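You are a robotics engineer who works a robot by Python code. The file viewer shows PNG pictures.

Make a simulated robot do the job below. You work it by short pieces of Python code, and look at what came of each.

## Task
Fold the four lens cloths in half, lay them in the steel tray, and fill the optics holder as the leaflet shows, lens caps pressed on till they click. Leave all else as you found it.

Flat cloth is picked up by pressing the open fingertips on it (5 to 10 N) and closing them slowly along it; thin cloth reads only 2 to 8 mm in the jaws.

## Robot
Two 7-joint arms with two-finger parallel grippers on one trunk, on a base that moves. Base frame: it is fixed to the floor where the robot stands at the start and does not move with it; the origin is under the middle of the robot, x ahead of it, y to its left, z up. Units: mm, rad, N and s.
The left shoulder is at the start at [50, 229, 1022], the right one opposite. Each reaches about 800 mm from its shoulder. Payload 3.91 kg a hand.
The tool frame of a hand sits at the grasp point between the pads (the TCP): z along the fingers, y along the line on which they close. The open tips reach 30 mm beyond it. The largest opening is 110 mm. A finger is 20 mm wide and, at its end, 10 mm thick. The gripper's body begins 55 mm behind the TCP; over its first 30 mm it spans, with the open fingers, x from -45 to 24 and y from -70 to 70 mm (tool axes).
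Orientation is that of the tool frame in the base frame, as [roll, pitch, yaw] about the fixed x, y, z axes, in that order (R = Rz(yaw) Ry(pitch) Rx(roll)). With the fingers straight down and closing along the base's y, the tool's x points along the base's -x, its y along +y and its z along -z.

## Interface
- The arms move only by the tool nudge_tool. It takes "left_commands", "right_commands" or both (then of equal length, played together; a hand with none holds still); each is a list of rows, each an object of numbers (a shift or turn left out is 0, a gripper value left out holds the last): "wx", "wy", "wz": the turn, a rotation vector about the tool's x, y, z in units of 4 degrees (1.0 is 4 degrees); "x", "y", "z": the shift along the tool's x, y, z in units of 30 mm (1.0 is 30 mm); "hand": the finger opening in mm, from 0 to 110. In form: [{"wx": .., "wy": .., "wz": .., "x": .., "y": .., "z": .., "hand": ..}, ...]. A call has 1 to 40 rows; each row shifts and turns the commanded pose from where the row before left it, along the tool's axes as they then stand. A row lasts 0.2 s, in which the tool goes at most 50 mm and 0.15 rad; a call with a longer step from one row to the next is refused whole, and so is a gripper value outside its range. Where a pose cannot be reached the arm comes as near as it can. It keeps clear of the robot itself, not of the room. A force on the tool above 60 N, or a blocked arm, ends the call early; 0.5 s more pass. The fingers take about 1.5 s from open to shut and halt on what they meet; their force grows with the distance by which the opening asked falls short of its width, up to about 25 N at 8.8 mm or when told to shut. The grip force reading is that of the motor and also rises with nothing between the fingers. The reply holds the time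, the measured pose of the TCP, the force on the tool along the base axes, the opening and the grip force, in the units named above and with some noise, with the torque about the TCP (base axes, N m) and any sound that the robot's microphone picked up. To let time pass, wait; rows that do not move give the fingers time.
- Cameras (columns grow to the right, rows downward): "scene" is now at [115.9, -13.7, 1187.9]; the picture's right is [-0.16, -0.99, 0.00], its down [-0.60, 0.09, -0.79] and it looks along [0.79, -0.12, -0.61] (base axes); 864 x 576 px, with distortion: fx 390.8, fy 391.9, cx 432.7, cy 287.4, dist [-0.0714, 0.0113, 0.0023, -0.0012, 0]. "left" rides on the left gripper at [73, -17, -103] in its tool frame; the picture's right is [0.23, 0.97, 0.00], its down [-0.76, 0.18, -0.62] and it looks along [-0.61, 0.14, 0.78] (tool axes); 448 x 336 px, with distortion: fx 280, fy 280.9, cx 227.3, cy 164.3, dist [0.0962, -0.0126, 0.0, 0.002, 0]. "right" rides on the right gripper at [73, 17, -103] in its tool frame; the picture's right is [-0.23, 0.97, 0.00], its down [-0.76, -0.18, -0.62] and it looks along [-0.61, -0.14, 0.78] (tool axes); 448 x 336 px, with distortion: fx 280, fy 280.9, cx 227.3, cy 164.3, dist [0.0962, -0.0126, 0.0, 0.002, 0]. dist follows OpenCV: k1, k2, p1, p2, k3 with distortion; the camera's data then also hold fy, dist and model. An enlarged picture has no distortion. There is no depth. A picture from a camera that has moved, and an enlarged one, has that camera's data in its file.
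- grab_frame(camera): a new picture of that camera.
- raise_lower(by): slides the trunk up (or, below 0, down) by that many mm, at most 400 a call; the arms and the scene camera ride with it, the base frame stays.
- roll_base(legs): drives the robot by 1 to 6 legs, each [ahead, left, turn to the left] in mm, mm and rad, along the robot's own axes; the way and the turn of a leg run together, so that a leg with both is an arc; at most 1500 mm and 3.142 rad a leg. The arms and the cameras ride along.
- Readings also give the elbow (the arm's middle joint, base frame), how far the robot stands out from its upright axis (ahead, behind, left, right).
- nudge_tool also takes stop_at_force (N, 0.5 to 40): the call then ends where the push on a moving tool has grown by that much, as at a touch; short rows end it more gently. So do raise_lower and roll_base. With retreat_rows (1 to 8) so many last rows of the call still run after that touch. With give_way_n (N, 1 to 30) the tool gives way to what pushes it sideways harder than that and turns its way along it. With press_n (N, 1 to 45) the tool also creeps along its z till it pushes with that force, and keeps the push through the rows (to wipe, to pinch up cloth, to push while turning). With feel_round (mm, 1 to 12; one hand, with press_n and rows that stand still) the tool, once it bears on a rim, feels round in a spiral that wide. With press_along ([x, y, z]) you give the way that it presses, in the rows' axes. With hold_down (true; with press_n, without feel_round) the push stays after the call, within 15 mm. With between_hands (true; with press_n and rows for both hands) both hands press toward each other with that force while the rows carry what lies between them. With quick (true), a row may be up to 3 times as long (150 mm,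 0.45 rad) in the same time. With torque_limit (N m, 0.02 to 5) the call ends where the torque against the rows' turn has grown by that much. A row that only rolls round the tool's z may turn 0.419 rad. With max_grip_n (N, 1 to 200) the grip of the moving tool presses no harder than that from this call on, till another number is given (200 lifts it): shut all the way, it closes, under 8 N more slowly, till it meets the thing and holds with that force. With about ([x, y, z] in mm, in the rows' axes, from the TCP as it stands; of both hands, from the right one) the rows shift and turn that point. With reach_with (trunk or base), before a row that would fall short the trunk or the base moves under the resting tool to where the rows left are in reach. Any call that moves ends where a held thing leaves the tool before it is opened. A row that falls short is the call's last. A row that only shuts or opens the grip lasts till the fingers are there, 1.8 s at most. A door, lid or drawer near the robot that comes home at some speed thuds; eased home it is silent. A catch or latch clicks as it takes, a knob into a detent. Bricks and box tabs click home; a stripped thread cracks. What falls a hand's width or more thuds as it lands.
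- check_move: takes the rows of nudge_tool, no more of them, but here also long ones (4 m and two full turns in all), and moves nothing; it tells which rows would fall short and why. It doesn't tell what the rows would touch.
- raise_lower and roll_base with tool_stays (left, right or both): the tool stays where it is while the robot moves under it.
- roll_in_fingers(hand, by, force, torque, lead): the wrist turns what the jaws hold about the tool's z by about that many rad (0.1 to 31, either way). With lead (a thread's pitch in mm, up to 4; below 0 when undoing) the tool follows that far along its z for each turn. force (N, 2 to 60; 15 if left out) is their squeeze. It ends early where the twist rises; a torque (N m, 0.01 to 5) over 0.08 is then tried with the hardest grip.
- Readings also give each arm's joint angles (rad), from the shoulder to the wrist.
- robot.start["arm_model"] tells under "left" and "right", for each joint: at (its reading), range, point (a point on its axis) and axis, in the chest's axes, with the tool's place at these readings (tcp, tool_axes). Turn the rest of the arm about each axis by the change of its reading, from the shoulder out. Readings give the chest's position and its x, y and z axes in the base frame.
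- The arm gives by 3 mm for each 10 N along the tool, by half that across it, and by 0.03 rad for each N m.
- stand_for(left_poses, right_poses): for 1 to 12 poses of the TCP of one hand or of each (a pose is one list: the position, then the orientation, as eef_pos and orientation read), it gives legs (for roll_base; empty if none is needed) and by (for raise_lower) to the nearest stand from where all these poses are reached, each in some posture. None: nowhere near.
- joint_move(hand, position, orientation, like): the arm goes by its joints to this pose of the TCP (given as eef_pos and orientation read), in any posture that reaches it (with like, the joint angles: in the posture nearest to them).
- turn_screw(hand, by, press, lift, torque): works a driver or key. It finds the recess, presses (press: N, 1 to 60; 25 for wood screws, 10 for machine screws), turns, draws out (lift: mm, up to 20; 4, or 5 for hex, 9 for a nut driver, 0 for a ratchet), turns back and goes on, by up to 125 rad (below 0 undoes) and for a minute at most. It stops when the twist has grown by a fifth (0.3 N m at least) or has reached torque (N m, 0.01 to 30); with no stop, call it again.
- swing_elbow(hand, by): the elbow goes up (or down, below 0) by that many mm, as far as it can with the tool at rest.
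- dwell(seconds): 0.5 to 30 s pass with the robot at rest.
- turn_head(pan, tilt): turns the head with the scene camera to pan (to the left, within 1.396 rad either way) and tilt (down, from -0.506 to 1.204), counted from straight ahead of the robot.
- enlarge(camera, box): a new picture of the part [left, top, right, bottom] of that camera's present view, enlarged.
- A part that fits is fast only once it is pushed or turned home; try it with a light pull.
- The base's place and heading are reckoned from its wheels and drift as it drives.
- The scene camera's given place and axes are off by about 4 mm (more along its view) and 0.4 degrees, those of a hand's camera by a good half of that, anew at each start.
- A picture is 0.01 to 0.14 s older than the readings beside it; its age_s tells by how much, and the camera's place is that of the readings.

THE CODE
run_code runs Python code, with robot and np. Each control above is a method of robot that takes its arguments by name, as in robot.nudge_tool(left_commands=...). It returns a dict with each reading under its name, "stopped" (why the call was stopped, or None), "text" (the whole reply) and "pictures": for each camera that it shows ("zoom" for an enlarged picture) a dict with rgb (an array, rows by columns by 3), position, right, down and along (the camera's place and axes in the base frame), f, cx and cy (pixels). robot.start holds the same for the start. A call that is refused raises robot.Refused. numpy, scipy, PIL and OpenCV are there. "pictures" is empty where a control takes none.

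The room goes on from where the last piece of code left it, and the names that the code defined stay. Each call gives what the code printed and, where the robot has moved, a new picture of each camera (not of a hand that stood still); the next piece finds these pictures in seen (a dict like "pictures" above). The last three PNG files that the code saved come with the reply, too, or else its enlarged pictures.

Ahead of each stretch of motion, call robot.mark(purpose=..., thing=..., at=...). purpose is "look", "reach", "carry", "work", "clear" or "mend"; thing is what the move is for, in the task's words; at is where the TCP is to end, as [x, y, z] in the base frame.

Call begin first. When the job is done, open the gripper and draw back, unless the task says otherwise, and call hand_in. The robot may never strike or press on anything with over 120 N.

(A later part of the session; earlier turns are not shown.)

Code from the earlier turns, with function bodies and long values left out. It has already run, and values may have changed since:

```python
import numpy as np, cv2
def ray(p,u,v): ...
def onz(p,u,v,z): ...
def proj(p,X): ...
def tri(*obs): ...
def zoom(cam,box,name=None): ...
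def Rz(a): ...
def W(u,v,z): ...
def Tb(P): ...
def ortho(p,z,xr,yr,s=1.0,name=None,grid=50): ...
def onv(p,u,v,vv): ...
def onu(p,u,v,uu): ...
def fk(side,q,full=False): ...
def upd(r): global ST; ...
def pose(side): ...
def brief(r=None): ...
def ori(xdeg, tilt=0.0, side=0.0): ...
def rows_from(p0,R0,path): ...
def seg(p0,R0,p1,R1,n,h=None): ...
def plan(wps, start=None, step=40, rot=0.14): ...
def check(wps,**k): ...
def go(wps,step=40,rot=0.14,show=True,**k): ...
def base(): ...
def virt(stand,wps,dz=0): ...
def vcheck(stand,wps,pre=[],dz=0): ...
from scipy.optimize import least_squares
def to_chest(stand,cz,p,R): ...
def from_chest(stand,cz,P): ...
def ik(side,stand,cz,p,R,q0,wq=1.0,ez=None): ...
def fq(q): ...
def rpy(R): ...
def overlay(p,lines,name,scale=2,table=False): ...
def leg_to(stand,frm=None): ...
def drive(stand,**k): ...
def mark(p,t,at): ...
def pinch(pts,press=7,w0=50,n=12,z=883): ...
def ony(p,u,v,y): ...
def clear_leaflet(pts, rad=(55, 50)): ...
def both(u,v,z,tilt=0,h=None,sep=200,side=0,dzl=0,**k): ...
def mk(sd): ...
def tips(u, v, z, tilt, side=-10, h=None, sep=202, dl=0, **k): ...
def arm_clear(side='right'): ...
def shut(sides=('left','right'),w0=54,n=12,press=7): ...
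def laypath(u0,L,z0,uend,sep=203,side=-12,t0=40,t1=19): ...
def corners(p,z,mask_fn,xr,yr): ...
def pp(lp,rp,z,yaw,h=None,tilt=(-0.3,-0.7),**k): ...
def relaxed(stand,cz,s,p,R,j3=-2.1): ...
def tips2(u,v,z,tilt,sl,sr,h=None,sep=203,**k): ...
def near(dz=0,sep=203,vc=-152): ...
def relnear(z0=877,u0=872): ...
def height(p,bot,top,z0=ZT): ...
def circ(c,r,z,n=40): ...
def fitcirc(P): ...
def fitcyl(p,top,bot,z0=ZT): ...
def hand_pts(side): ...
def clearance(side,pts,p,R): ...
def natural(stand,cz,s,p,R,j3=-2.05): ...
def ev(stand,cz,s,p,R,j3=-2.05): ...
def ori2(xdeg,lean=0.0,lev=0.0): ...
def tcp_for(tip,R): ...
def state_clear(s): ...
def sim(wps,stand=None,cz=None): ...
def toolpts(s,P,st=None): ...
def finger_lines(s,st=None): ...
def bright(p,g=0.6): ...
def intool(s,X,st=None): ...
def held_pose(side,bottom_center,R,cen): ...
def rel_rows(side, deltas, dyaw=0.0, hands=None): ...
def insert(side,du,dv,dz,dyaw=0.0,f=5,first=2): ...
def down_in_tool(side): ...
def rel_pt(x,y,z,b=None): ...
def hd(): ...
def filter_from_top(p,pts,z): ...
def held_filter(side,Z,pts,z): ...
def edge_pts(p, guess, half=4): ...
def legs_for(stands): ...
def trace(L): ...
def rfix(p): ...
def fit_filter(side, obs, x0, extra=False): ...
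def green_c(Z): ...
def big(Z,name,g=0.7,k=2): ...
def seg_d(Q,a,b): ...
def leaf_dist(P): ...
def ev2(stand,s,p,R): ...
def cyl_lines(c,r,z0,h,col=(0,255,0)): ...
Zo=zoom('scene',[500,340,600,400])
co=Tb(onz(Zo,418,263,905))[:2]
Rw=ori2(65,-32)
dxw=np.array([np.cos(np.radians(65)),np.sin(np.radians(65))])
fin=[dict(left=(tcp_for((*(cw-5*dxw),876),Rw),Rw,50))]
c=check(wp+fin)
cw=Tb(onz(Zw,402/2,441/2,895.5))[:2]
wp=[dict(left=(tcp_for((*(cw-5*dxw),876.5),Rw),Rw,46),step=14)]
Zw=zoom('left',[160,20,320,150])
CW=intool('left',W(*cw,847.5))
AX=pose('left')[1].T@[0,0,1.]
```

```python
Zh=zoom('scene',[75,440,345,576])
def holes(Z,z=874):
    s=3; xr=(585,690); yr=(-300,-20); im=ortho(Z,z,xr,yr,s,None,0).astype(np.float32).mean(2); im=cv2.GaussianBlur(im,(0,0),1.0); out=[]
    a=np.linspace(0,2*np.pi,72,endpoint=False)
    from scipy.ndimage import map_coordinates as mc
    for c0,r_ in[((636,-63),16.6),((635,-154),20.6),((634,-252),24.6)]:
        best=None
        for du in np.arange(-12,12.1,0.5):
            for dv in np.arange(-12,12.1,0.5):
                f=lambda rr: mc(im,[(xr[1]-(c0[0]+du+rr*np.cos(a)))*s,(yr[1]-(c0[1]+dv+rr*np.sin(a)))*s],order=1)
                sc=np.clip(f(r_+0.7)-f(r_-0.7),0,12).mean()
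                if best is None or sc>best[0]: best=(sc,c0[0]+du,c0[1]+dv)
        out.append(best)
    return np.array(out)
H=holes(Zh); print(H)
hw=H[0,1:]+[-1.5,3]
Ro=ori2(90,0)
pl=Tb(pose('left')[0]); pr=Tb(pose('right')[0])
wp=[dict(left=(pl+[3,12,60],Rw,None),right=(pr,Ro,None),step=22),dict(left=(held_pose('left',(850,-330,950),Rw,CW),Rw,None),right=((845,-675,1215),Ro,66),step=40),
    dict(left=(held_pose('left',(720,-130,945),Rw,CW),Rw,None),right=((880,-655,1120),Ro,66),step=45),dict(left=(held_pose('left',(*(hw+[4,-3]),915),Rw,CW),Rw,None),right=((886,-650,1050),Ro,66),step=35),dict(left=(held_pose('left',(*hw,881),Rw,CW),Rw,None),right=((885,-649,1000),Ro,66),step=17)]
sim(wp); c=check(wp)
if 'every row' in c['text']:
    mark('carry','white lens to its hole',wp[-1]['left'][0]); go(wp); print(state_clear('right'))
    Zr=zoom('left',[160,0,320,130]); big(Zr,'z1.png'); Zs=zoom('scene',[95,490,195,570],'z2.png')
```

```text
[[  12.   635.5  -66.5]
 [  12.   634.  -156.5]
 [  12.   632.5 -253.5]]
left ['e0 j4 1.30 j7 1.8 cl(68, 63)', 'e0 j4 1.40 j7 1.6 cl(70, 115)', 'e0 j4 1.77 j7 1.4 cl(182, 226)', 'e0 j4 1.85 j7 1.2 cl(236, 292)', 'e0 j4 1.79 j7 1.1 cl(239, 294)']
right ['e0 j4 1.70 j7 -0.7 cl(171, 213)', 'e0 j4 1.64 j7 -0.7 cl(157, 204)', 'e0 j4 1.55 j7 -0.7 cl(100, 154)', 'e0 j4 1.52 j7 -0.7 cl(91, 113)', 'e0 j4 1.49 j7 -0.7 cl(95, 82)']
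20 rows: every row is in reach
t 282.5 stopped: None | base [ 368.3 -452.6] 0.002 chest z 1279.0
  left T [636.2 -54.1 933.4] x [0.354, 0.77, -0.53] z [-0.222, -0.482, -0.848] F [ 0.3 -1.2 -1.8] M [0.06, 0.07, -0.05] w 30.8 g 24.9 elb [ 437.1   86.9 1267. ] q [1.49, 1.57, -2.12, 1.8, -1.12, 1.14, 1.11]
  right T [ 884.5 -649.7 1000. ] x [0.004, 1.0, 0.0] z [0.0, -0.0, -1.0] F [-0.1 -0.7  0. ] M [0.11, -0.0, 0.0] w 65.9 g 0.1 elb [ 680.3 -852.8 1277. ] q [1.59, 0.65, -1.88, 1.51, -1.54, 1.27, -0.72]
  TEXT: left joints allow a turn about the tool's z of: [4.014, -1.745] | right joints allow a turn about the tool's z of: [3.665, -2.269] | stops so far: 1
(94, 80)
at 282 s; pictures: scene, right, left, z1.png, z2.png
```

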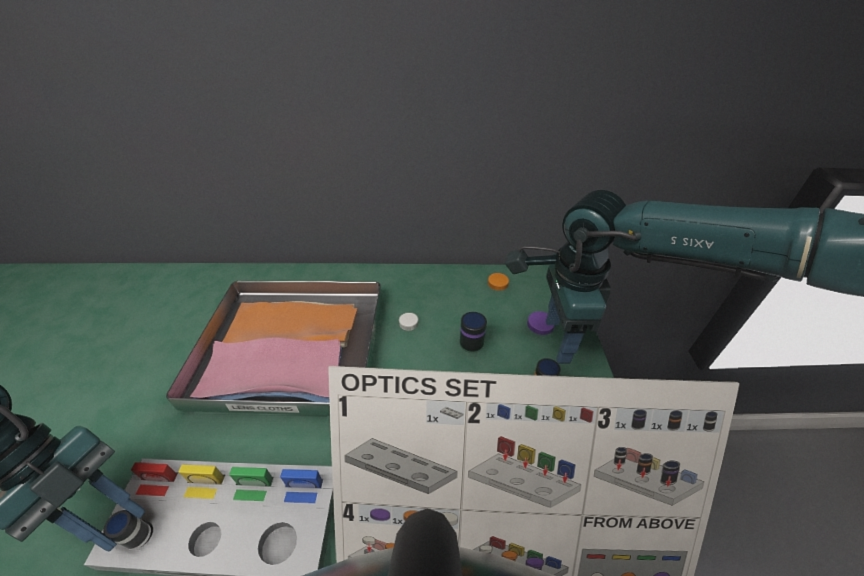

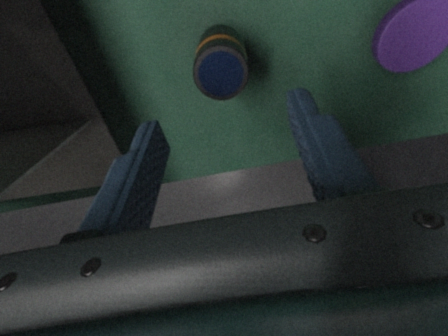

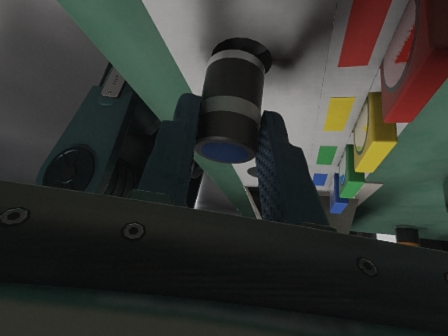

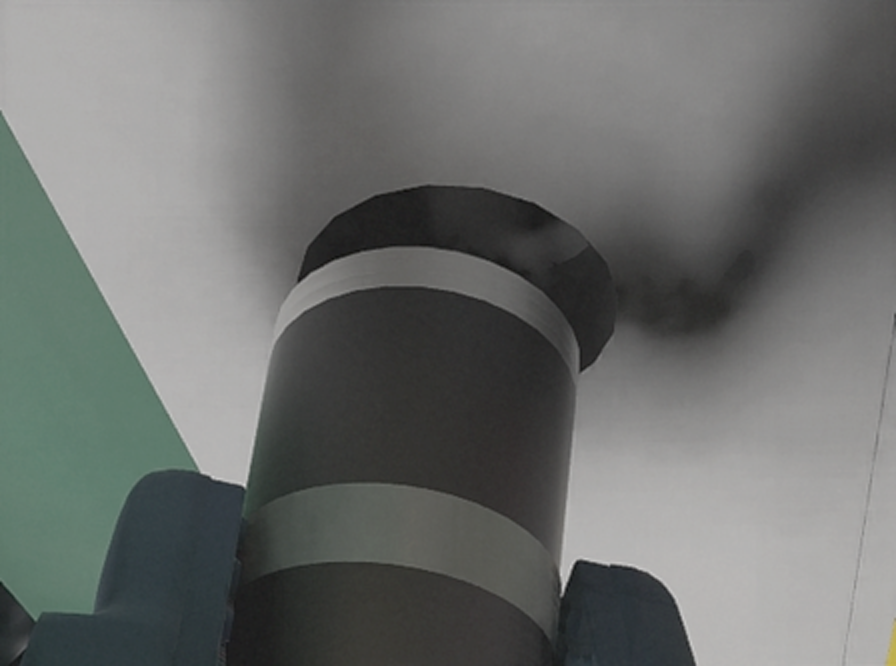

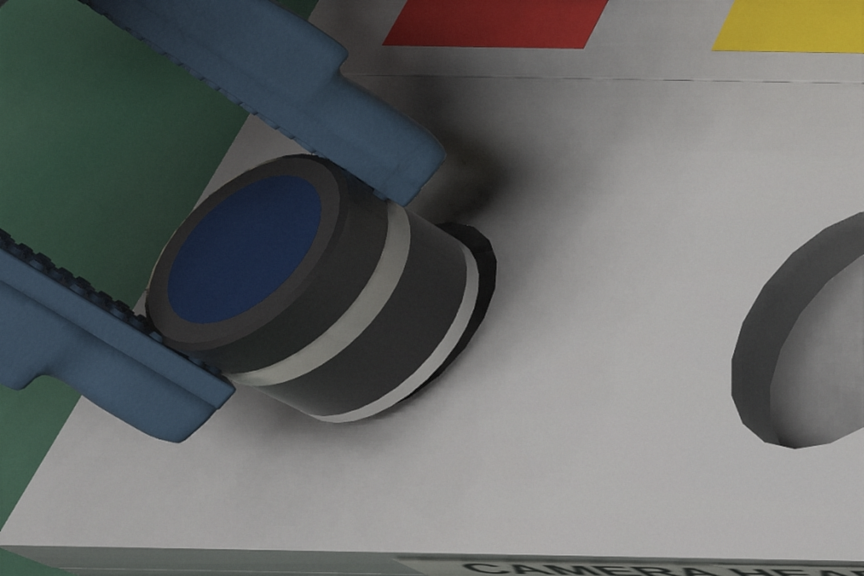

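```python
brief()
big(Zr,'a.png'); big(Zs,'b.png')
print(Zr['rgb'].shape,Zs['rgb'].shape)
hl=np.array([(297,280),(320,235),(365,201),(430,185),(485,189),(540,208),(590,241),(611,270),(615,325),(598,360)])/2
ll=np.array([(277,318),(310,272),(355,252),(410,246),(480,259),(540,295),(575,345)])/2
hs=np.array([(440,222),(470,224),(491,242),(496,262),(492,300),(470,342),(440,375)])/2
ls=np.array([(465,245),(479,275),(470,320),(430,375),(385,410),(335,423)])/2
def fixr(P,r):
    c,_=fitcirc(P); s=least_squares(lambda x: np.linalg.norm(P[:,:2]-x,axis=1)-r,c); return s.x,np.abs(s.fun).max()
for Z,h,l in((Zr,hl,ll),(Zs,hs,ls)):
    P=np.array([Tb(onz(Z,u,v,874.5)) for u,v in h]); print('hole',fitcirc(P),fixr(P,16.6))
    for g in(4,6,8,10):
        P=np.array([Tb(onz(Z,u,v,874.5+g)) for u,v in l]); print(' lens',g,fitcirc(P),fixr(P,16))
print(Tb(toolpts('left',[CW])[0]))
```

```text
t 282.5 stopped: None | base [ 368.3 -452.6] 0.002 chest z 1279.0
  left T [636.2 -54.1 933.4] x [0.354, 0.77, -0.53] z [-0.222, -0.482, -0.848] F [ 0.3 -1.2 -1.8] M [0.06, 0.07, -0.05] w 30.8 g 24.9 elb [ 437.1   86.9 1267. ] q [1.49, 1.57, -2.12, 1.8, -1.12, 1.14, 1.11]
  right T [ 884.5 -649.7 1000. ] x [0.004, 1.0, 0.0] z [0.0, -0.0, -1.0] F [-0.1 -0.7  0. ] M [0.11, -0.0, 0.0] w 65.9 g 0.1 elb [ 680.3 -852.8 1277. ] q [1.59, 0.65, -1.88, 1.51, -1.54, 1.27, -0.72]
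  TEXT: left joints allow a turn about the tool's z of: [4.014, -1.745] | right joints allow a turn about the tool's z of: [3.665, -2.269] | stops so far: 1
(333, 448, 3) (576, 864, 3)
hole (array([634. , -62.9]), np.float64(16.811245544699393)) (array([634.1, -62.6]), np.float64(0.4330887824566858))
 lens 4 (array([630.4, -65.3]), np.float64(16.029977954582993)) (array([630.4, -65.3]), np.float64(0.21698022675634832))
 lens 6 (array([631.1, -62.9]), np.float64(15.718716246741044)) (array([631. , -63.2]), np.float64(0.28402436287294286))
 lens 8 (array([631.8, -60.4]), np.float64(15.407454538900224)) (array([631.7, -61.2]), np.float64(0.4866171910130621))
 lens 10 (array([632.6, -58. ]), np.float64(15.096192831018216)) (array([632.3, -59.1]), np.float64(0.6793039583858373))
hole (array([663.5,  -6.3]), np.float64(9.988564676535775)) (array([659.3,   0.1]), np.float64(1.4276906673799221))
 lens 4 (array([661.7,  -9.5]), np.float64(8.674716778653833)) (array([663. ,  -0.6]), np.float64(2.258456534945596))
 lens 6 (array([661.1, -11.1]), np.float64(8.643741178683896)) (array([662.3,  -2.1]), np.float64(2.256502556934473))
 lens 8 (array([660.4, -12.7]), np.float64(8.612765578658372)) (array([661.7,  -3.7]), np.float64(2.2544887066780603))
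 lens 10 (array([659.8, -14.2]), np.float64(8.58178997866521)) (array([661.1,  -5.2]), np.float64(2.2524151846372007))
[631.7 -63.6 878.9]
at 282 s; pictures: a.png, b.png
```

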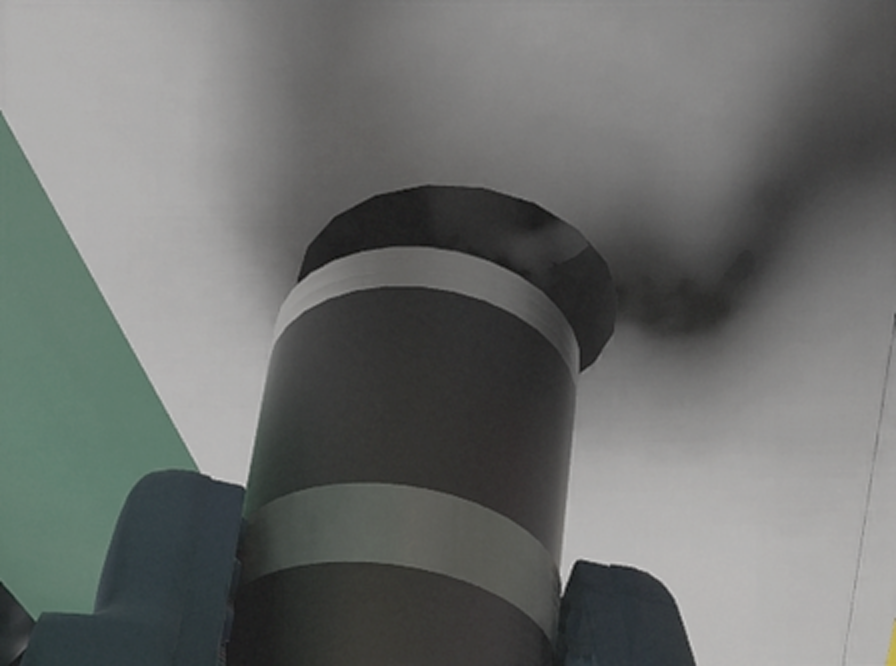

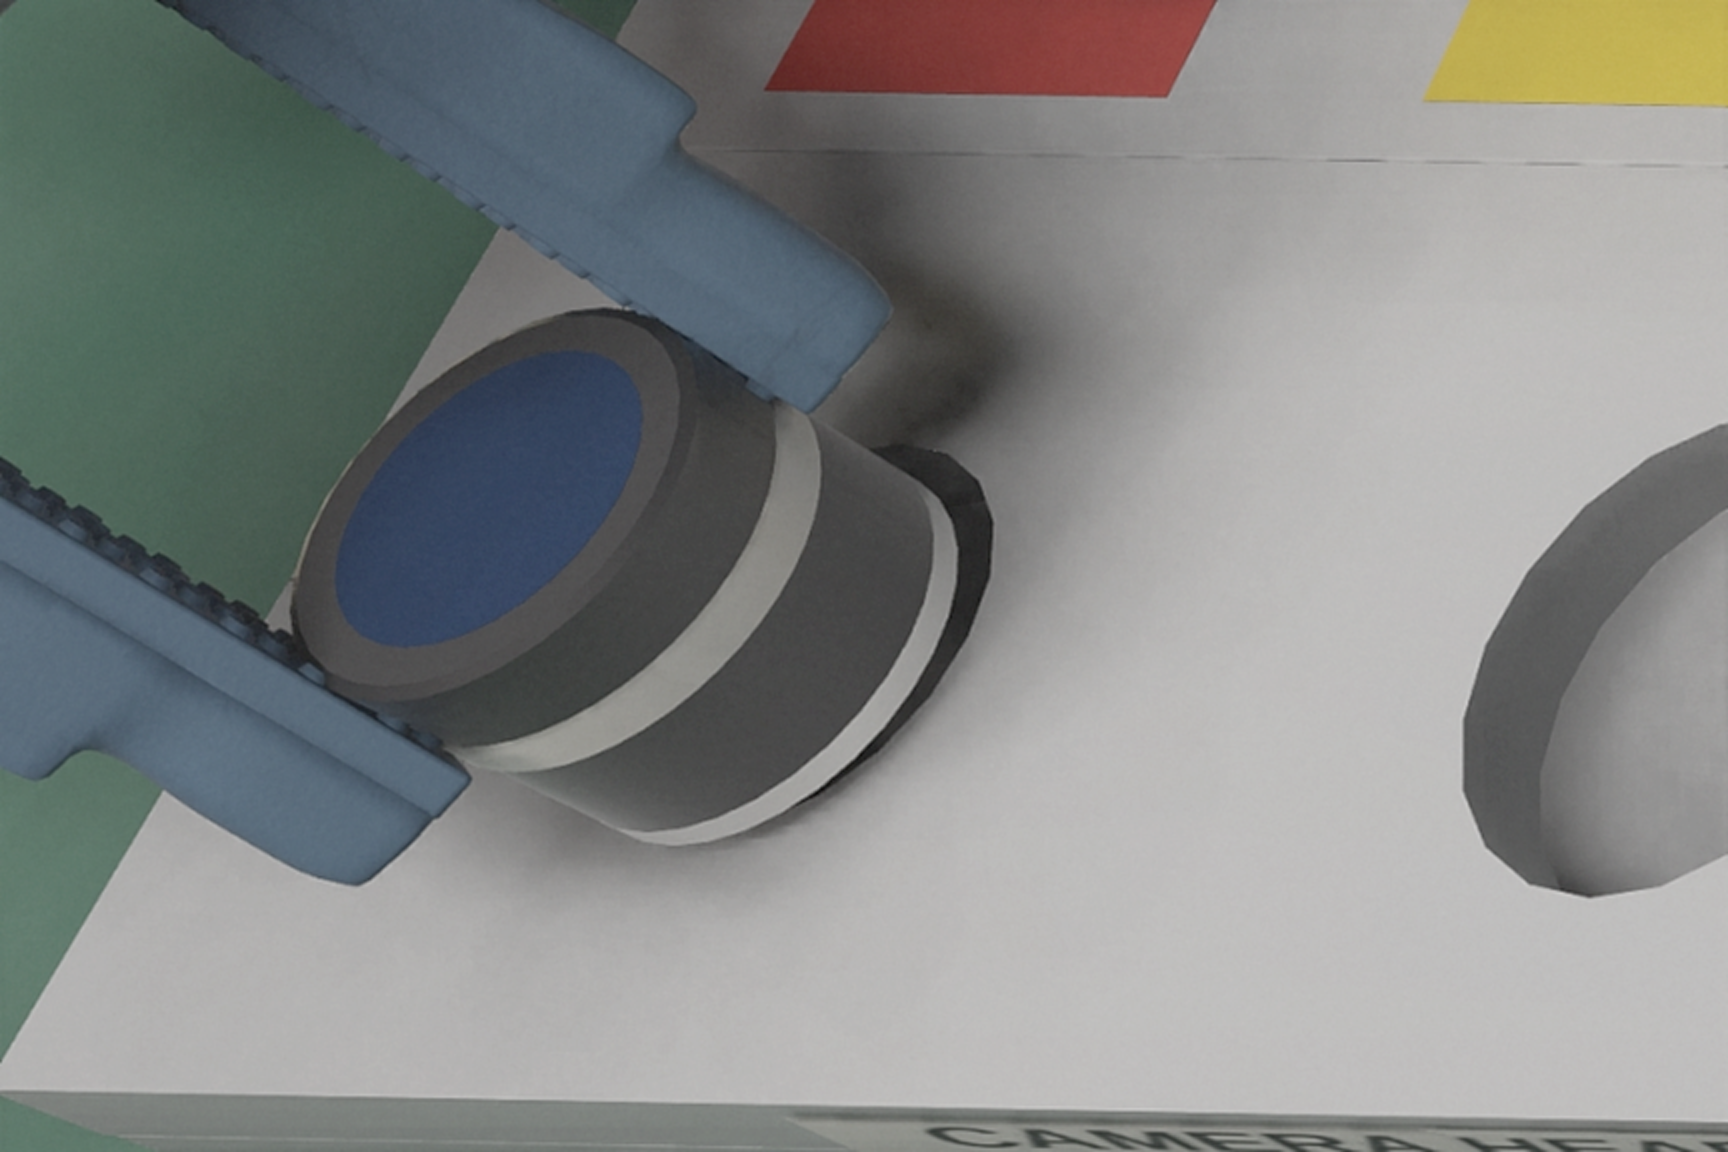

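```python
hs=np.array([(875,448),(900,443),(945,452),(978,480),(993,520),(990,575),(975,630),(940,688),(880,752)])/2
ls=np.array([(925,485),(950,515),(958,555),(950,615),(915,690),(860,758),(800,803),(740,833),(680,845)])/2
for Z,h,l in((Zr,hl,ll),(Zs,hs,ls)):
    P=np.array([Tb(onz(Z,u,v,874.5)) for u,v in h]); ch,e=fixr(P,16.7); print('hole',fitcirc(P),ch,e)
    for g in(3,4,5,6,8):
        P=np.array([Tb(onz(Z,u,v,874.5+g)) for u,v in l]); c,e=fixr(P,16); print(' lens',g,round(fitcirc(P)[1],1),'off',(ch-c).round(1),round(e,2))
```

```text
hole (array([634. , -62.9]), np.float64(16.811245544699393)) [634.1 -62.7] 0.3137089355959475
 lens 3 16.2 off [4.1 3.5] 0.29
 lens 4 16.0 off [3.7 2.5] 0.22
 lens 5 15.9 off [3.4 1.5] 0.24
 lens 6 15.7 off [3.1 0.5] 0.28
 lens 8 15.4 off [ 2.4 -1.6] 0.49
hole (array([635.5, -66.8]), np.float64(16.968578805253387)) [635.6 -67. ] 0.2413692305984938
 lens 3 16.0 off [2.6 0.1] 0.21
 lens 4 16.0 off [2.8 0.7] 0.22
 lens 5 16.0 off [3.1 1.4] 0.22
 lens 6 15.9 off [3.3 2. ] 0.23
 lens 8 15.9 off [3.8 3.3] 0.24
at 282 s; pictures: none, as the robot has not moved
```

```python
mark('carry','white lens into the left hole',(639.4,-52.6,910))
r=insert('left',3.2,1.5,27,first=1.5)
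Zs=zoom('scene',(60,250,260,383),'b.png') if False else None
```

```text
t 285.3 stopped: stopped in row 11 (left hand): the force on the tool changed by as much as was asked; the commanded pose now lies on the row's line, as far along as the tool got | base [ 368.3 -452.6] 0.002 chest z 1278.9
  left T [639.9 -53.2 911.8] x [0.354, 0.77, -0.53] z [-0.223, -0.481, -0.848] F [-0.4 -0.9 -0.4] M [0.1, 0.11, -0.07] w 30.8 g 25.0 elb [ 454.6   85.3 1264. ] q [1.44, 1.51, -2.14, 1.74, -1.08, 1.08, 1.06]
  right T [ 884.5 -649.8 1000.2] x [0.004, 1.0, 0.0] z [0.0, -0.0, -1.0] F [ 0.1 -0.6 -0.1] M [0.09, 0.0, 0.0] w 65.9 g 0.0 elb [ 680.3 -852.8 1277. ] q [1.59, 0.65, -1.88, 1.51, -1.54, 1.27, -0.72]
  TEXT: left joints allow a turn about the tool's z of: [4.014, -1.92] | stops so far: 1 | stopped in row 11 (left hand): the force on the tool changed by as much as was asked; the commanded pose now lies on the row's line, as far along as the tool got
at 285 s; pictures: scene, left
```

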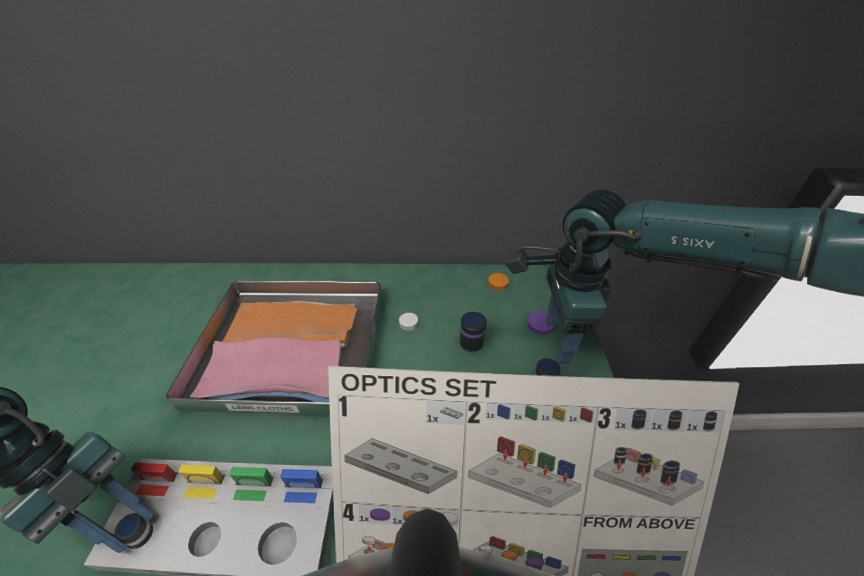

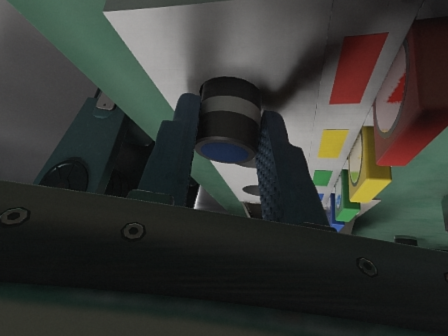

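```python
b=base()
print('L purple lens from here')
for x in(-30,0,30,60):
    for lean in(0,-20):
        for lev in (0,):
            print(x,lean,lev,ev2(b,'left',(990,-526,888),ori2(x,lean,lev)))
```

```text
L purple lens from here
-30 0 0 e50 j4 0.20 j2 -0.37 j7 0.1 cl(207, 10) | e50 j4 0.20 j2 -0.37 j7 0.1 cl(207, 11)
-30 -20 0 e114 j4 0.20 j2 -0.37 j7 0.1 cl(245, 15) | e114 j4 0.20 j2 -0.37 j7 0.1 cl(245, 16)
0 0 0 e50 j4 0.20 j2 -0.37 j7 0.6 cl(209, 10) | e50 j4 0.20 j2 -0.37 j7 0.6 cl(209, 11)
0 -20 0 e107 j4 0.13 j2 -0.36 j7 0.5 cl(249, 15) | e107 j4 0.13 j2 -0.37 j7 0.5 cl(249, 15)
30 0 0 e50 j4 0.20 j2 -0.37 j7 1.1 cl(197, 10) | e50 j4 0.20 j2 -0.37 j7 1.1 cl(197, 11)
30 -20 0 e87 j4 0.13 j2 -0.32 j7 0.9 cl(221, 12) | e87 j4 0.13 j2 -0.33 j7 0.9 cl(221, 12)
60 0 0 e50 j4 0.20 j2 -0.37 j7 1.6 cl(208, 10) | e50 j4 0.20 j2 -0.37 j7 1.6 cl(208, 11)
60 -20 0 e58 j4 0.13 j2 -0.30 j7 1.4 cl(212, 7) | e58 j4 0.13 j2 -0.30 j7 1.4 cl(212, 7)
at 285 s; pictures: none, as the robot has not moved
```

```python
print('L purple lens from here')
for x in(-45,-20,0):
    for lean in(15,25,35):
        print(x,lean,ev2(b,'left',(990,-526,888),ori2(x,lean)))
print('R orange hole / purple hole / purple lens from stands')
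for st in[(375,-290,0),(375,-200,0),(375,-120,0),(375,-120,-0.2),(375,-60,-0.3)]:
    print(st)
    print('  hole o',ev2(st,'right',(634,-156,886),ori2(90,0)))
    print('  hole p',ev2(st,'right',(632,-253,895),ori2(90,-12)))
    print('  lens p',ev2(st,'right',(990,-526,888),ori2(90,-12)))
```

```text
L purple lens from here
-45 15 e7 j4 0.14 j2 -0.37 j7 -0.3 cl(188, -1) | e7 j4 0.17 j2 -0.37 j7 -0.3 cl(188, 1)
-45 25 e0 j4 0.65 j2 -0.11 j7 0.0 cl(170, 8) | e0 j4 0.65 j2 -0.17 j7 -0.1 cl(170, 26)
-45 35 e0 j4 0.88 j2 0.02 j7 0.2 cl(149, 10) | e0 j4 0.88 j2 -0.05 j7 0.2 cl(149, 24)
-20 15 e6 j4 0.22 j2 -0.37 j7 0.3 cl(185, 0) | e6 j4 0.25 j2 -0.37 j7 0.3 cl(185, 4)
-20 25 e0 j4 0.69 j2 -0.16 j7 0.7 cl(167, 3) | e0 j4 0.69 j2 -0.22 j7 0.7 cl(167, 23)
-20 35 e0 j4 0.93 j2 -0.05 j7 1.0 cl(143, -9) | e0 j4 0.93 j2 -0.14 j7 1.2 cl(143, 16)
0 15 e12 j4 0.28 j2 -0.37 j7 0.7 cl(186, -1) | e12 j4 0.29 j2 -0.37 j7 0.8 cl(186, 3)
0 25 e0 j4 0.55 j2 -0.28 j7 1.0 cl(169, -3) | e0 j4 0.55 j2 -0.33 j7 1.1 cl(169, 11)
0 35 e0 j4 0.79 j2 -0.19 j7 1.4 cl(148, -16) | e0 j4 0.79 j2 -0.26 j7 1.5 cl(148, 5)
R orange hole / purple hole / purple lens from stands
(375, -290, 0)
  hole o e0 j4 1.60 j2 -0.21 j7 0.3 cl(109, 11) | e0 j4 1.60 j2 -0.37 j7 0.4 cl(109, 63)
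  hole p e0 j4 1.80 j2 -0.05 j7 0.4 cl(38, 6) | e0 j4 1.80 j2 -0.29 j7 0.4 cl(38, 61)
  lens p e0 j4 0.62 j2 0.22 j7 -1.1 cl(198, 31) | e0 j4 0.62 j2 0.17 j7 -1.1 cl(198, 50)
(375, -200, 0)
  hole o e0 j4 1.91 j2 0.08 j7 0.4 cl(109, 1) | e0 j4 1.91 j2 -0.15 j7 0.5 cl(109, 73)
  hole p e0 j4 2.07 j2 0.26 j7 0.3 cl(38, 2) | e0 j4 2.07 j2 0.04 j7 0.5 cl(38, 48)
  lens p e0 j4 0.61 j2 0.37 j7 -1.3 cl(198, 28) | e0 j4 0.61 j2 0.32 j7 -1.3 cl(198, 46)
(375, -120, 0)
  hole o e0 j4 2.12 j2 0.36 j7 0.3 cl(109, 3) | e0 j4 2.12 j2 0.16 j7 0.5 cl(109, 57)
  hole p e0 j4 2.24 j2 0.56 j7 0.2 cl(38, 19) | e0 j4 2.24 j2 0.38 j7 0.4 cl(38, 42)
  lens p e0 j4 0.39 j2 0.40 j7 -1.5 cl(198, 19) | e0 j4 0.39 j2 0.37 j7 -1.5 cl(198, 29)
(375, -120, -0.2)
  hole o e0 j4 1.99 j2 0.18 j7 0.1 cl(109, 35) | e0 j4 1.99 j2 -0.05 j7 0.3 cl(109, 77)
  hole p e0 j4 2.10 j2 0.36 j7 0.1 cl(38, 52) | e0 j4 2.10 j2 0.16 j7 0.2 cl(38, 63)
  lens p e32 j4 0.13 j2 0.07 j7 -1.6 cl(198, 3) | e32 j4 0.13 j2 0.06 j7 -1.6 cl(198, 3)
(375, -60, -0.3)
  hole o e0 j4 2.03 j2 0.29 j7 -0.0 cl(109, 67) | e0 j4 2.03 j2 0.09 j7 0.1 cl(109, 86)
  hole p e0 j4 2.11 j2 0.47 j7 -0.1 cl(38, 73) | e0 j4 2.11 j2 0.29 j7 0.0 cl(38, 78)
  lens p e63 j4 0.13 j2 0.05 j7 -1.7 cl(198, -1) | e63 j4 0.13 j2 0.04 j7 -1.7 cl(198, -1)
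at 285 s; pictures: none, as the robot has not moved
```

```python
pr=robot.grab_frame(camera='right')['pictures']['right']
uv=proj(pr,[W(888,-649,877)])[0]; print(uv)
Zo=zoom('right',(uv[0]-60,uv[1]-55,uv[0]+60,uv[1]+45)); Zo=rfix(Zo)
overlay(bright(Zo,0.7),cyl_lines((885,-649.5),20,848,56),'a.png',2,True)
Zc=zoom('scene',(370,290,514,386))
overlay(Zc,cyl_lines((1045,-398),20,849,12)+cyl_lines((990,-526),24,849,64),'b.png',1,True)
```

```text
[231.7  58.5]
at 285 s; pictures: a.png, b.png
```

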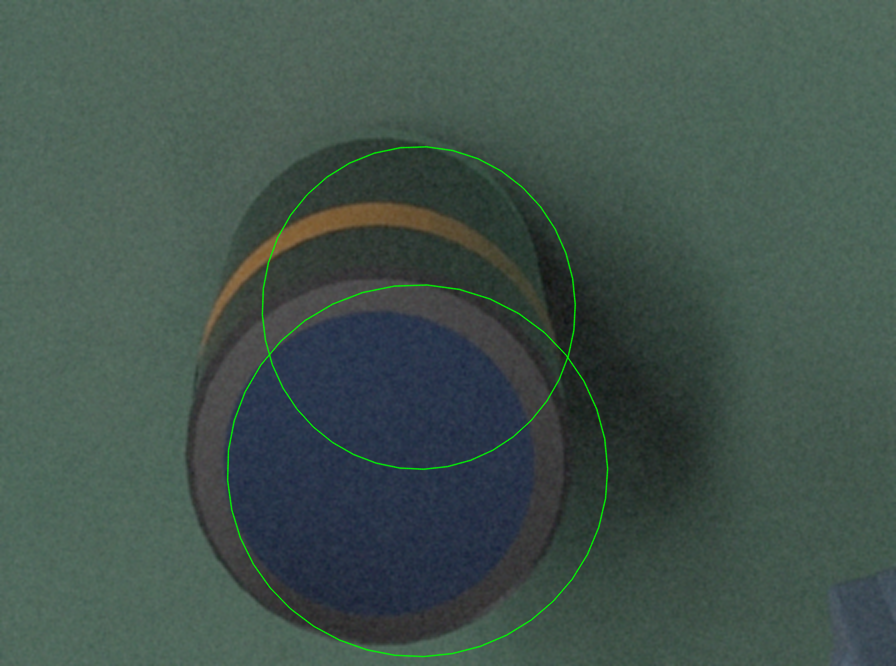

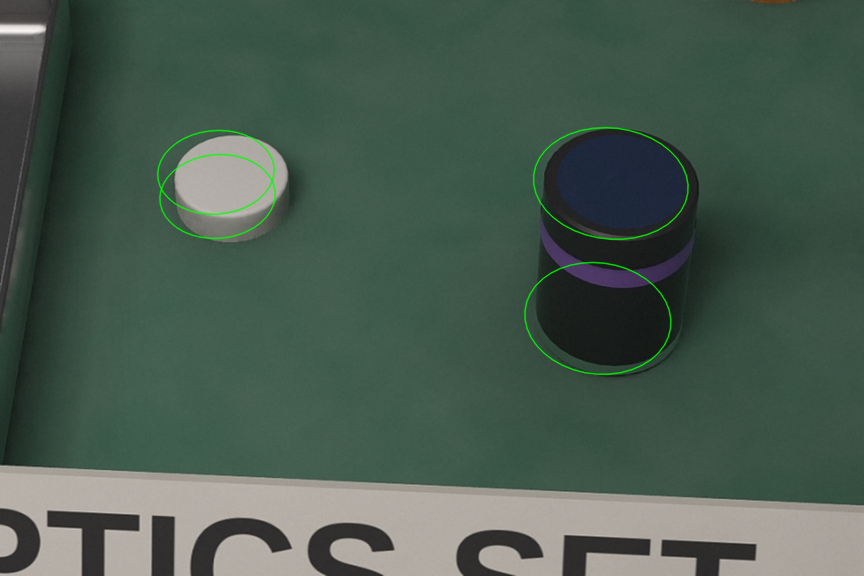

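```python
Ro=ori2(90,0); Rc=ori2(-38,30)
print(state_clear('left'),state_clear('right'))
tipc=np.array([1042,-401,855.])
Lh=tcp_for(tipc+[0,0,45],Rc); print(Lh)
wL=[dict(left=((639.9,-53.2,955),Rw,48)),dict(left=((760,-110,1030),ori2(20,0),60)),dict(left=((930,-260,1000),ori2(-30,28),64)),dict(left=(Lh,Rc,64)),dict(left=(tcp_for(tipc,Rc),Rc,64))]
sim(wL); check(wL)
wR=[dict(right=((882,-649,950),Ro,66)),dict(right=((882,-649,910),Ro,66))]
sim(wR)
for lean in(-8,-15): print(lean,ev2(b,'right',(882,-649,880),ori2(90,lean)))
for x in(60,75,105,120): print(x,ev2(b,'right',(882,-649,880),ori2(x,0)))
print(ev2(b,'left',tipc,Rc))
```

```text
(241, 294) (94, 80)
[1030.2 -391.8  926. ]
left ['e0 j4 1.82 j7 1.1 cl(240, 296)', 'e0 j4 1.99 j7 1.1 cl(140, 181)', 'e0 j4 1.62 j7 0.4 cl(109, 123)', 'e0 j4 0.77 j7 -0.1 cl(195, 67)', 'e0 j4 0.58 j7 -0.2 cl(179, 43)']
24 rows: every row is in reach
right ['e0 j4 1.44 j7 -0.7 cl(106, 49)', 'e0 j4 1.37 j7 -0.7 cl(96, 25)']
-8 e0 j4 1.35 j2 0.51 j7 -0.7 cl(97, 23) | e0 j4 1.35 j2 0.41 j7 -0.6 cl(97, 52)
-15 e0 j4 1.31 j2 0.44 j7 -0.6 cl(99, 21) | e0 j4 1.31 j2 0.34 j7 -0.6 cl(99, 50)
60 e0 j4 1.37 j2 0.58 j7 -0.2 cl(88, 23) | e0 j4 1.37 j2 0.49 j7 -0.2 cl(88, 51)
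75 e0 j4 1.37 j2 0.58 j7 -0.5 cl(87, 23) | e0 j4 1.37 j2 0.49 j7 -0.5 cl(87, 51)
105 e0 j4 1.37 j2 0.58 j7 -1.0 cl(99, 23) | e0 j4 1.37 j2 0.49 j7 -1.0 cl(99, 51)
120 e0 j4 1.37 j2 0.58 j7 -1.3 cl(95, 23) | e0 j4 1.37 j2 0.49 j7 -1.3 cl(95, 51)
e0 j4 0.58 j2 0.08 j7 -0.2 cl(179, 44) | e0 j4 0.58 j2 0.03 j7 -0.3 cl(179, 43)
at 285 s; pictures: scene
```

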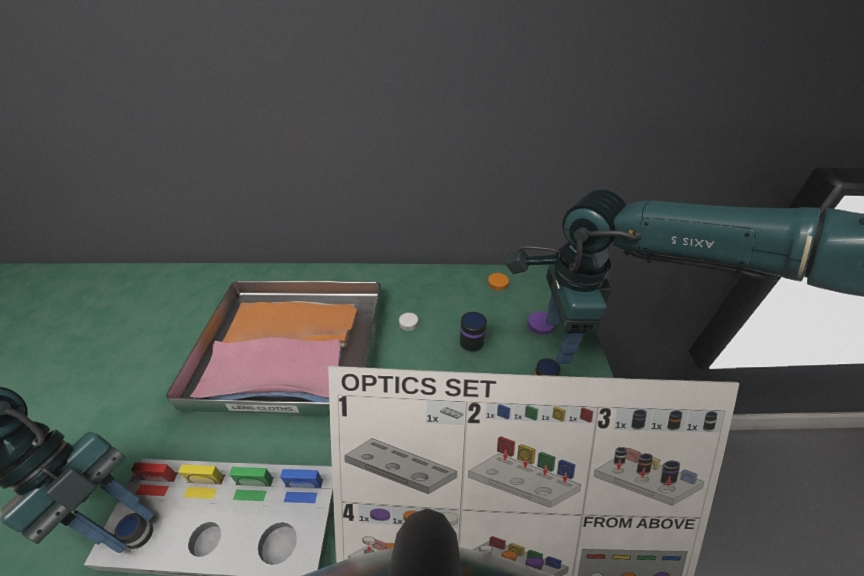

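```python
mark('clear','white lens',(639.9,-53.2,955))
go([dict(left=(None,None,47),n=1),dict(left=((639.9,-53.2,955),Rw,47),step=25)],show=False)
mark('reach','white cap and orange lens',Lh)
w=[dict(left=((760,-110,1030),ori2(20,0),60)),dict(left=((930,-260,1000),ori2(-30,28),64)),dict(left=(Lh,Rc,64),right=((882,-649,950),Ro,66),step=30)]
go(w)
print(state_clear('left'),state_clear('right'))
```

```text
t 291.6 stopped: None | base [ 368.3 -452.6] 0.002 chest z 1279.0
  left T [1029.1 -392.7  927.1] x [0.682, -0.531, 0.503] z [0.395, -0.312, -0.864] F [-0.5  0.4  1.1] M [-0.03, -0.0, -0.01] w 63.7 g 0.0 elb [ 716.4 -179.5 1193.1] q [1.3, 0.2, -1.73, 0.82, -1.61, 0.7, -0.03]
  right T [ 882.2 -649.3  949.3] x [0.004, 1.0, 0.0] z [0.0, -0.0, -1.0] F [ 0.1 -0.4 -0.2] M [0.07, 0.01, 0.01] w 65.9 g 0.1 elb [ 684.4 -845.2 1252. ] q [1.49, 0.62, -1.9, 1.46, -1.59, 1.19, -0.71]
  TEXT: left joints allow a turn about the tool's z of: [2.967, -2.967] | right joints allow a turn about the tool's z of: [3.665, -2.269] | stops so far: 1
(194, 69) (107, 47)
at 292 s; pictures: scene, right, left
```

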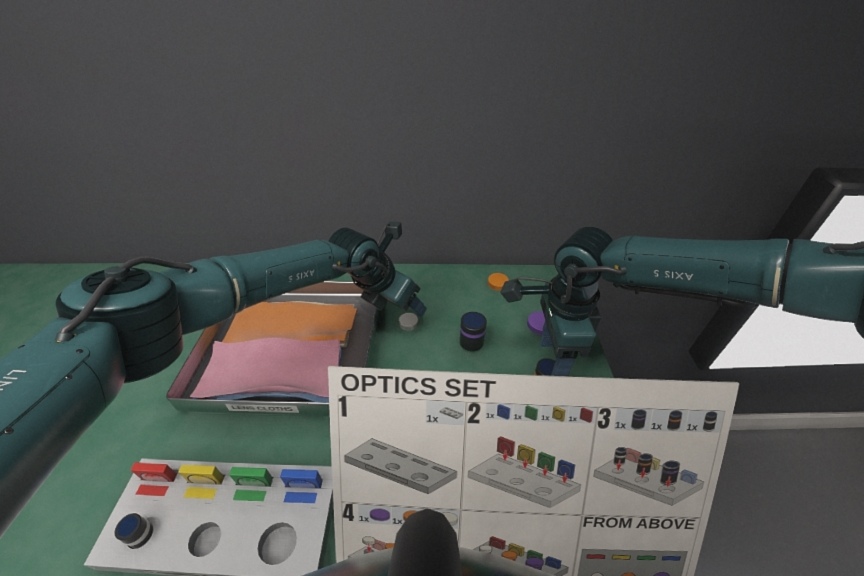

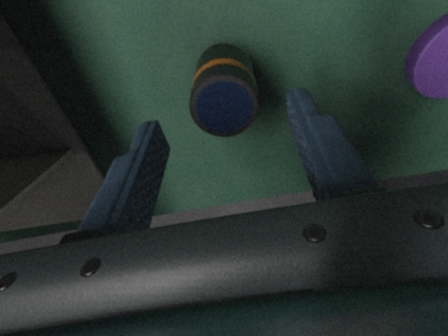

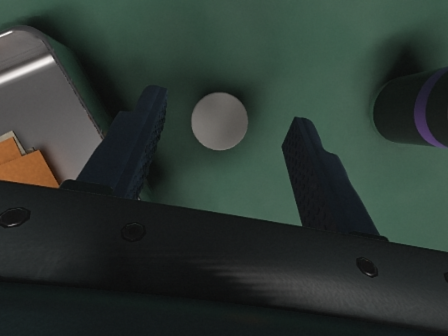

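```python
Zl=zoom('left',(160,75,280,165)); Zo=rfix(zoom('right',(155,35,295,140)))
def blobcirc(Z,mask,z):
    m=mask.astype(np.uint8); cs,_=cv2.findContours(m,cv2.RETR_EXTERNAL,cv2.CHAIN_APPROX_NONE); c=max(cs,key=cv2.contourArea)[:,0,:]
    P=np.array([Tb(onz(Z,u,v,z)) for u,v in c[::3]]); return fitcirc(P)
im=cv2.GaussianBlur(Zl['rgb'],(0,0),1).astype(int); m=(im[...,0]>im[...,1]-8)&(im[...,0]>80)
for z in(856,859,862): print(z,blobcirc(Zl,m,z))
cw,rw=blobcirc(Zl,m,859)
overlay(bright(Zl,0.7),cyl_lines(cw,20,847,12),'a.png',2,True)
overlay(bright(Zo,0.6),cyl_lines((881,-649),20,848,56)+[(Tb(toolpts('right',[[x,y,30] for x in(-10,10)])) if False else np.array([Tb(a) for a in toolpts('right',[[-10,y,30],[10,y,30]])]),(255,0,0)) for y in(-33,33)],'b.png',2,True)
```

```text
856 (array([1038.4, -398.3]), np.float64(16.43836570334451))
859 (array([1038.6, -398.1]), np.float64(16.187398288059658))
862 (array([1038.7, -397.9]), np.float64(15.936430872784749))
at 292 s; pictures: a.png, b.png
```

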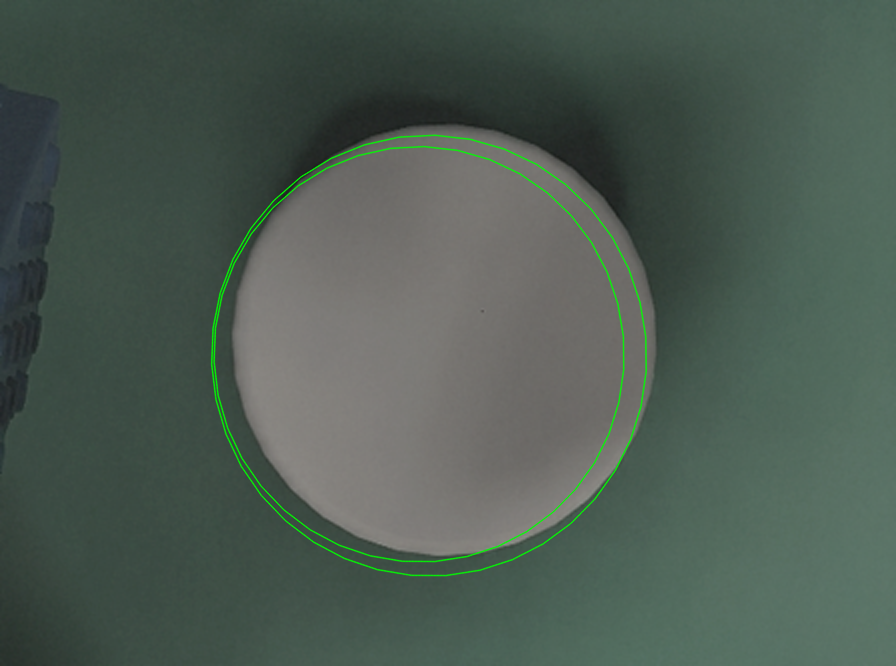

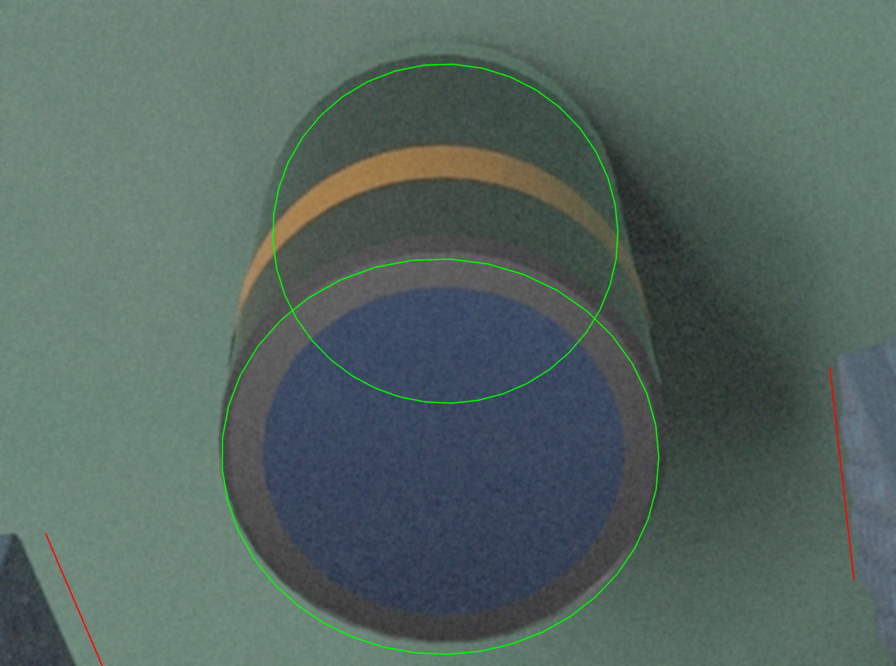

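```python
pts=np.array([(444,124),(560,160),(640,255),(656,340),(630,443),(560,520),(444,555),(330,520),(255,437),(233,340),(255,243),(330,160)])/2
for z in(856,859,862): print(z,fitcirc(np.array([Tb(onz(Zl,u,v,z)) for u,v in pts])))
Zc=zoom('scene',(370,290,466,354))
overlay(Zc,cyl_lines((1042,-403),20,849,12),'b.png',1,True)
pl=robot.grab_frame(camera='left')['pictures']['left']
overlay(bright(pl,0.6),[(np.array([Tb(a) for a in toolpts('left',[[-10,y,0],[-10,y,30],[10,y,30],[10,y,0]])]),(255,0,0)) for y in(-32,32)],'a.png',3,True)
```

```text
856 (array([1039. , -400.3]), np.float64(19.777732353717994))
859 (array([1039.1, -400. ]), np.float64(19.47578224147105))
862 (array([1039.2, -399.8]), np.float64(19.173832129208897))
at 292 s; pictures: b.png, a.png
```

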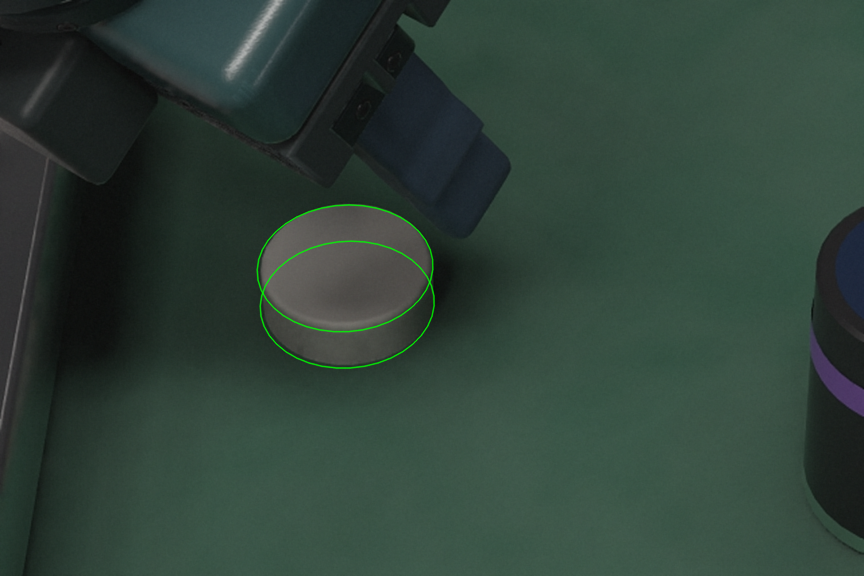

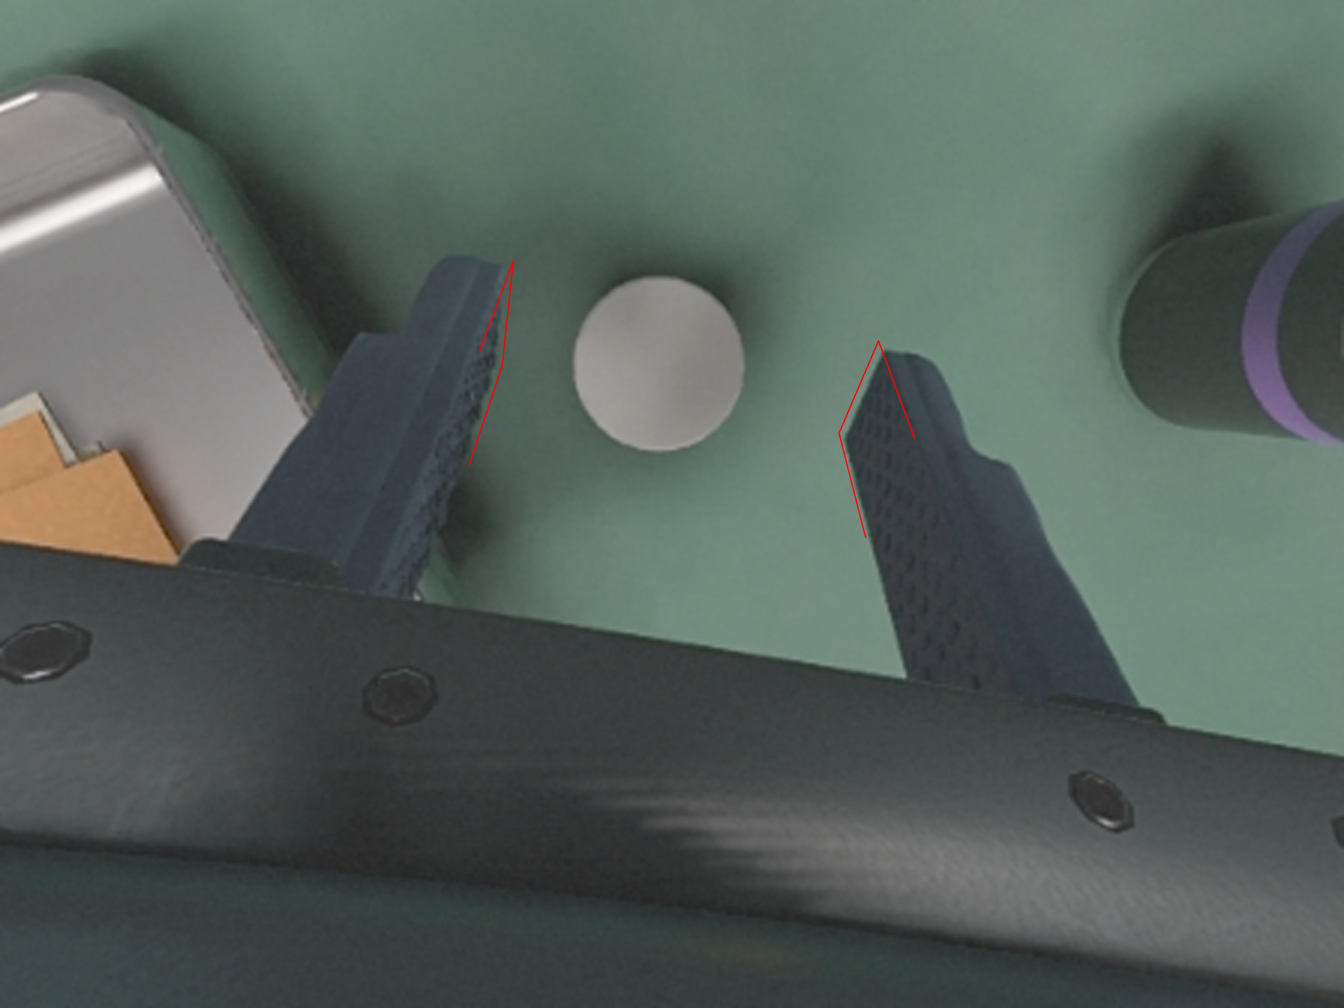

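```python
tipc=np.array([1043.6,-403.5,853.]); Lg=tcp_for(tipc,Rc)
mark('reach','white cap and orange lens',Lg)
go([dict(left=(Lg+[0,0,9],Rc,58),right=((882,-648.4,912),Ro,60),step=15)],show=False)
r=go([dict(left=(Lg+[0,0,-4],Rc,None),step=2)],stop_at_force=4)
print(state_clear('left'),state_clear('right'), Tb(toolpts('left',[[-10,0,30]])[0]))
```

```text
t 294.6 stopped: None | base [ 368.3 -452.6] 0.002 chest z 1279.0
  left T [1032.2 -393.4  875.5] x [0.682, -0.531, 0.503] z [0.395, -0.311, -0.864] F [-0.2  0.1  2.7] M [0.09, -0.09, 0.05] w 57.8 g 0.8 elb [ 707.6 -217.1 1159. ] q [1.18, 0.09, -1.68, 0.56, -1.54, 0.65, -0.23]
  right T [ 881.7 -648.3  912.9] x [-0.005, 1.0, 0.002] z [0.002, 0.002, -1.0] F [ 0.2 -0.4  0.3] M [0.06, 0.03, -0.01] w 59.9 g 0.1 elb [ 686.3 -837.  1231.9] q [1.42, 0.59, -1.92, 1.4, -1.62, 1.13, -0.73]
  TEXT: left joints allow a turn about the tool's z of: [2.793, -3.142] | stops so far: 1
(179, 40) (97, 25) [1037.3 -397.5  844.5]
at 295 s; pictures: scene, right, left
```

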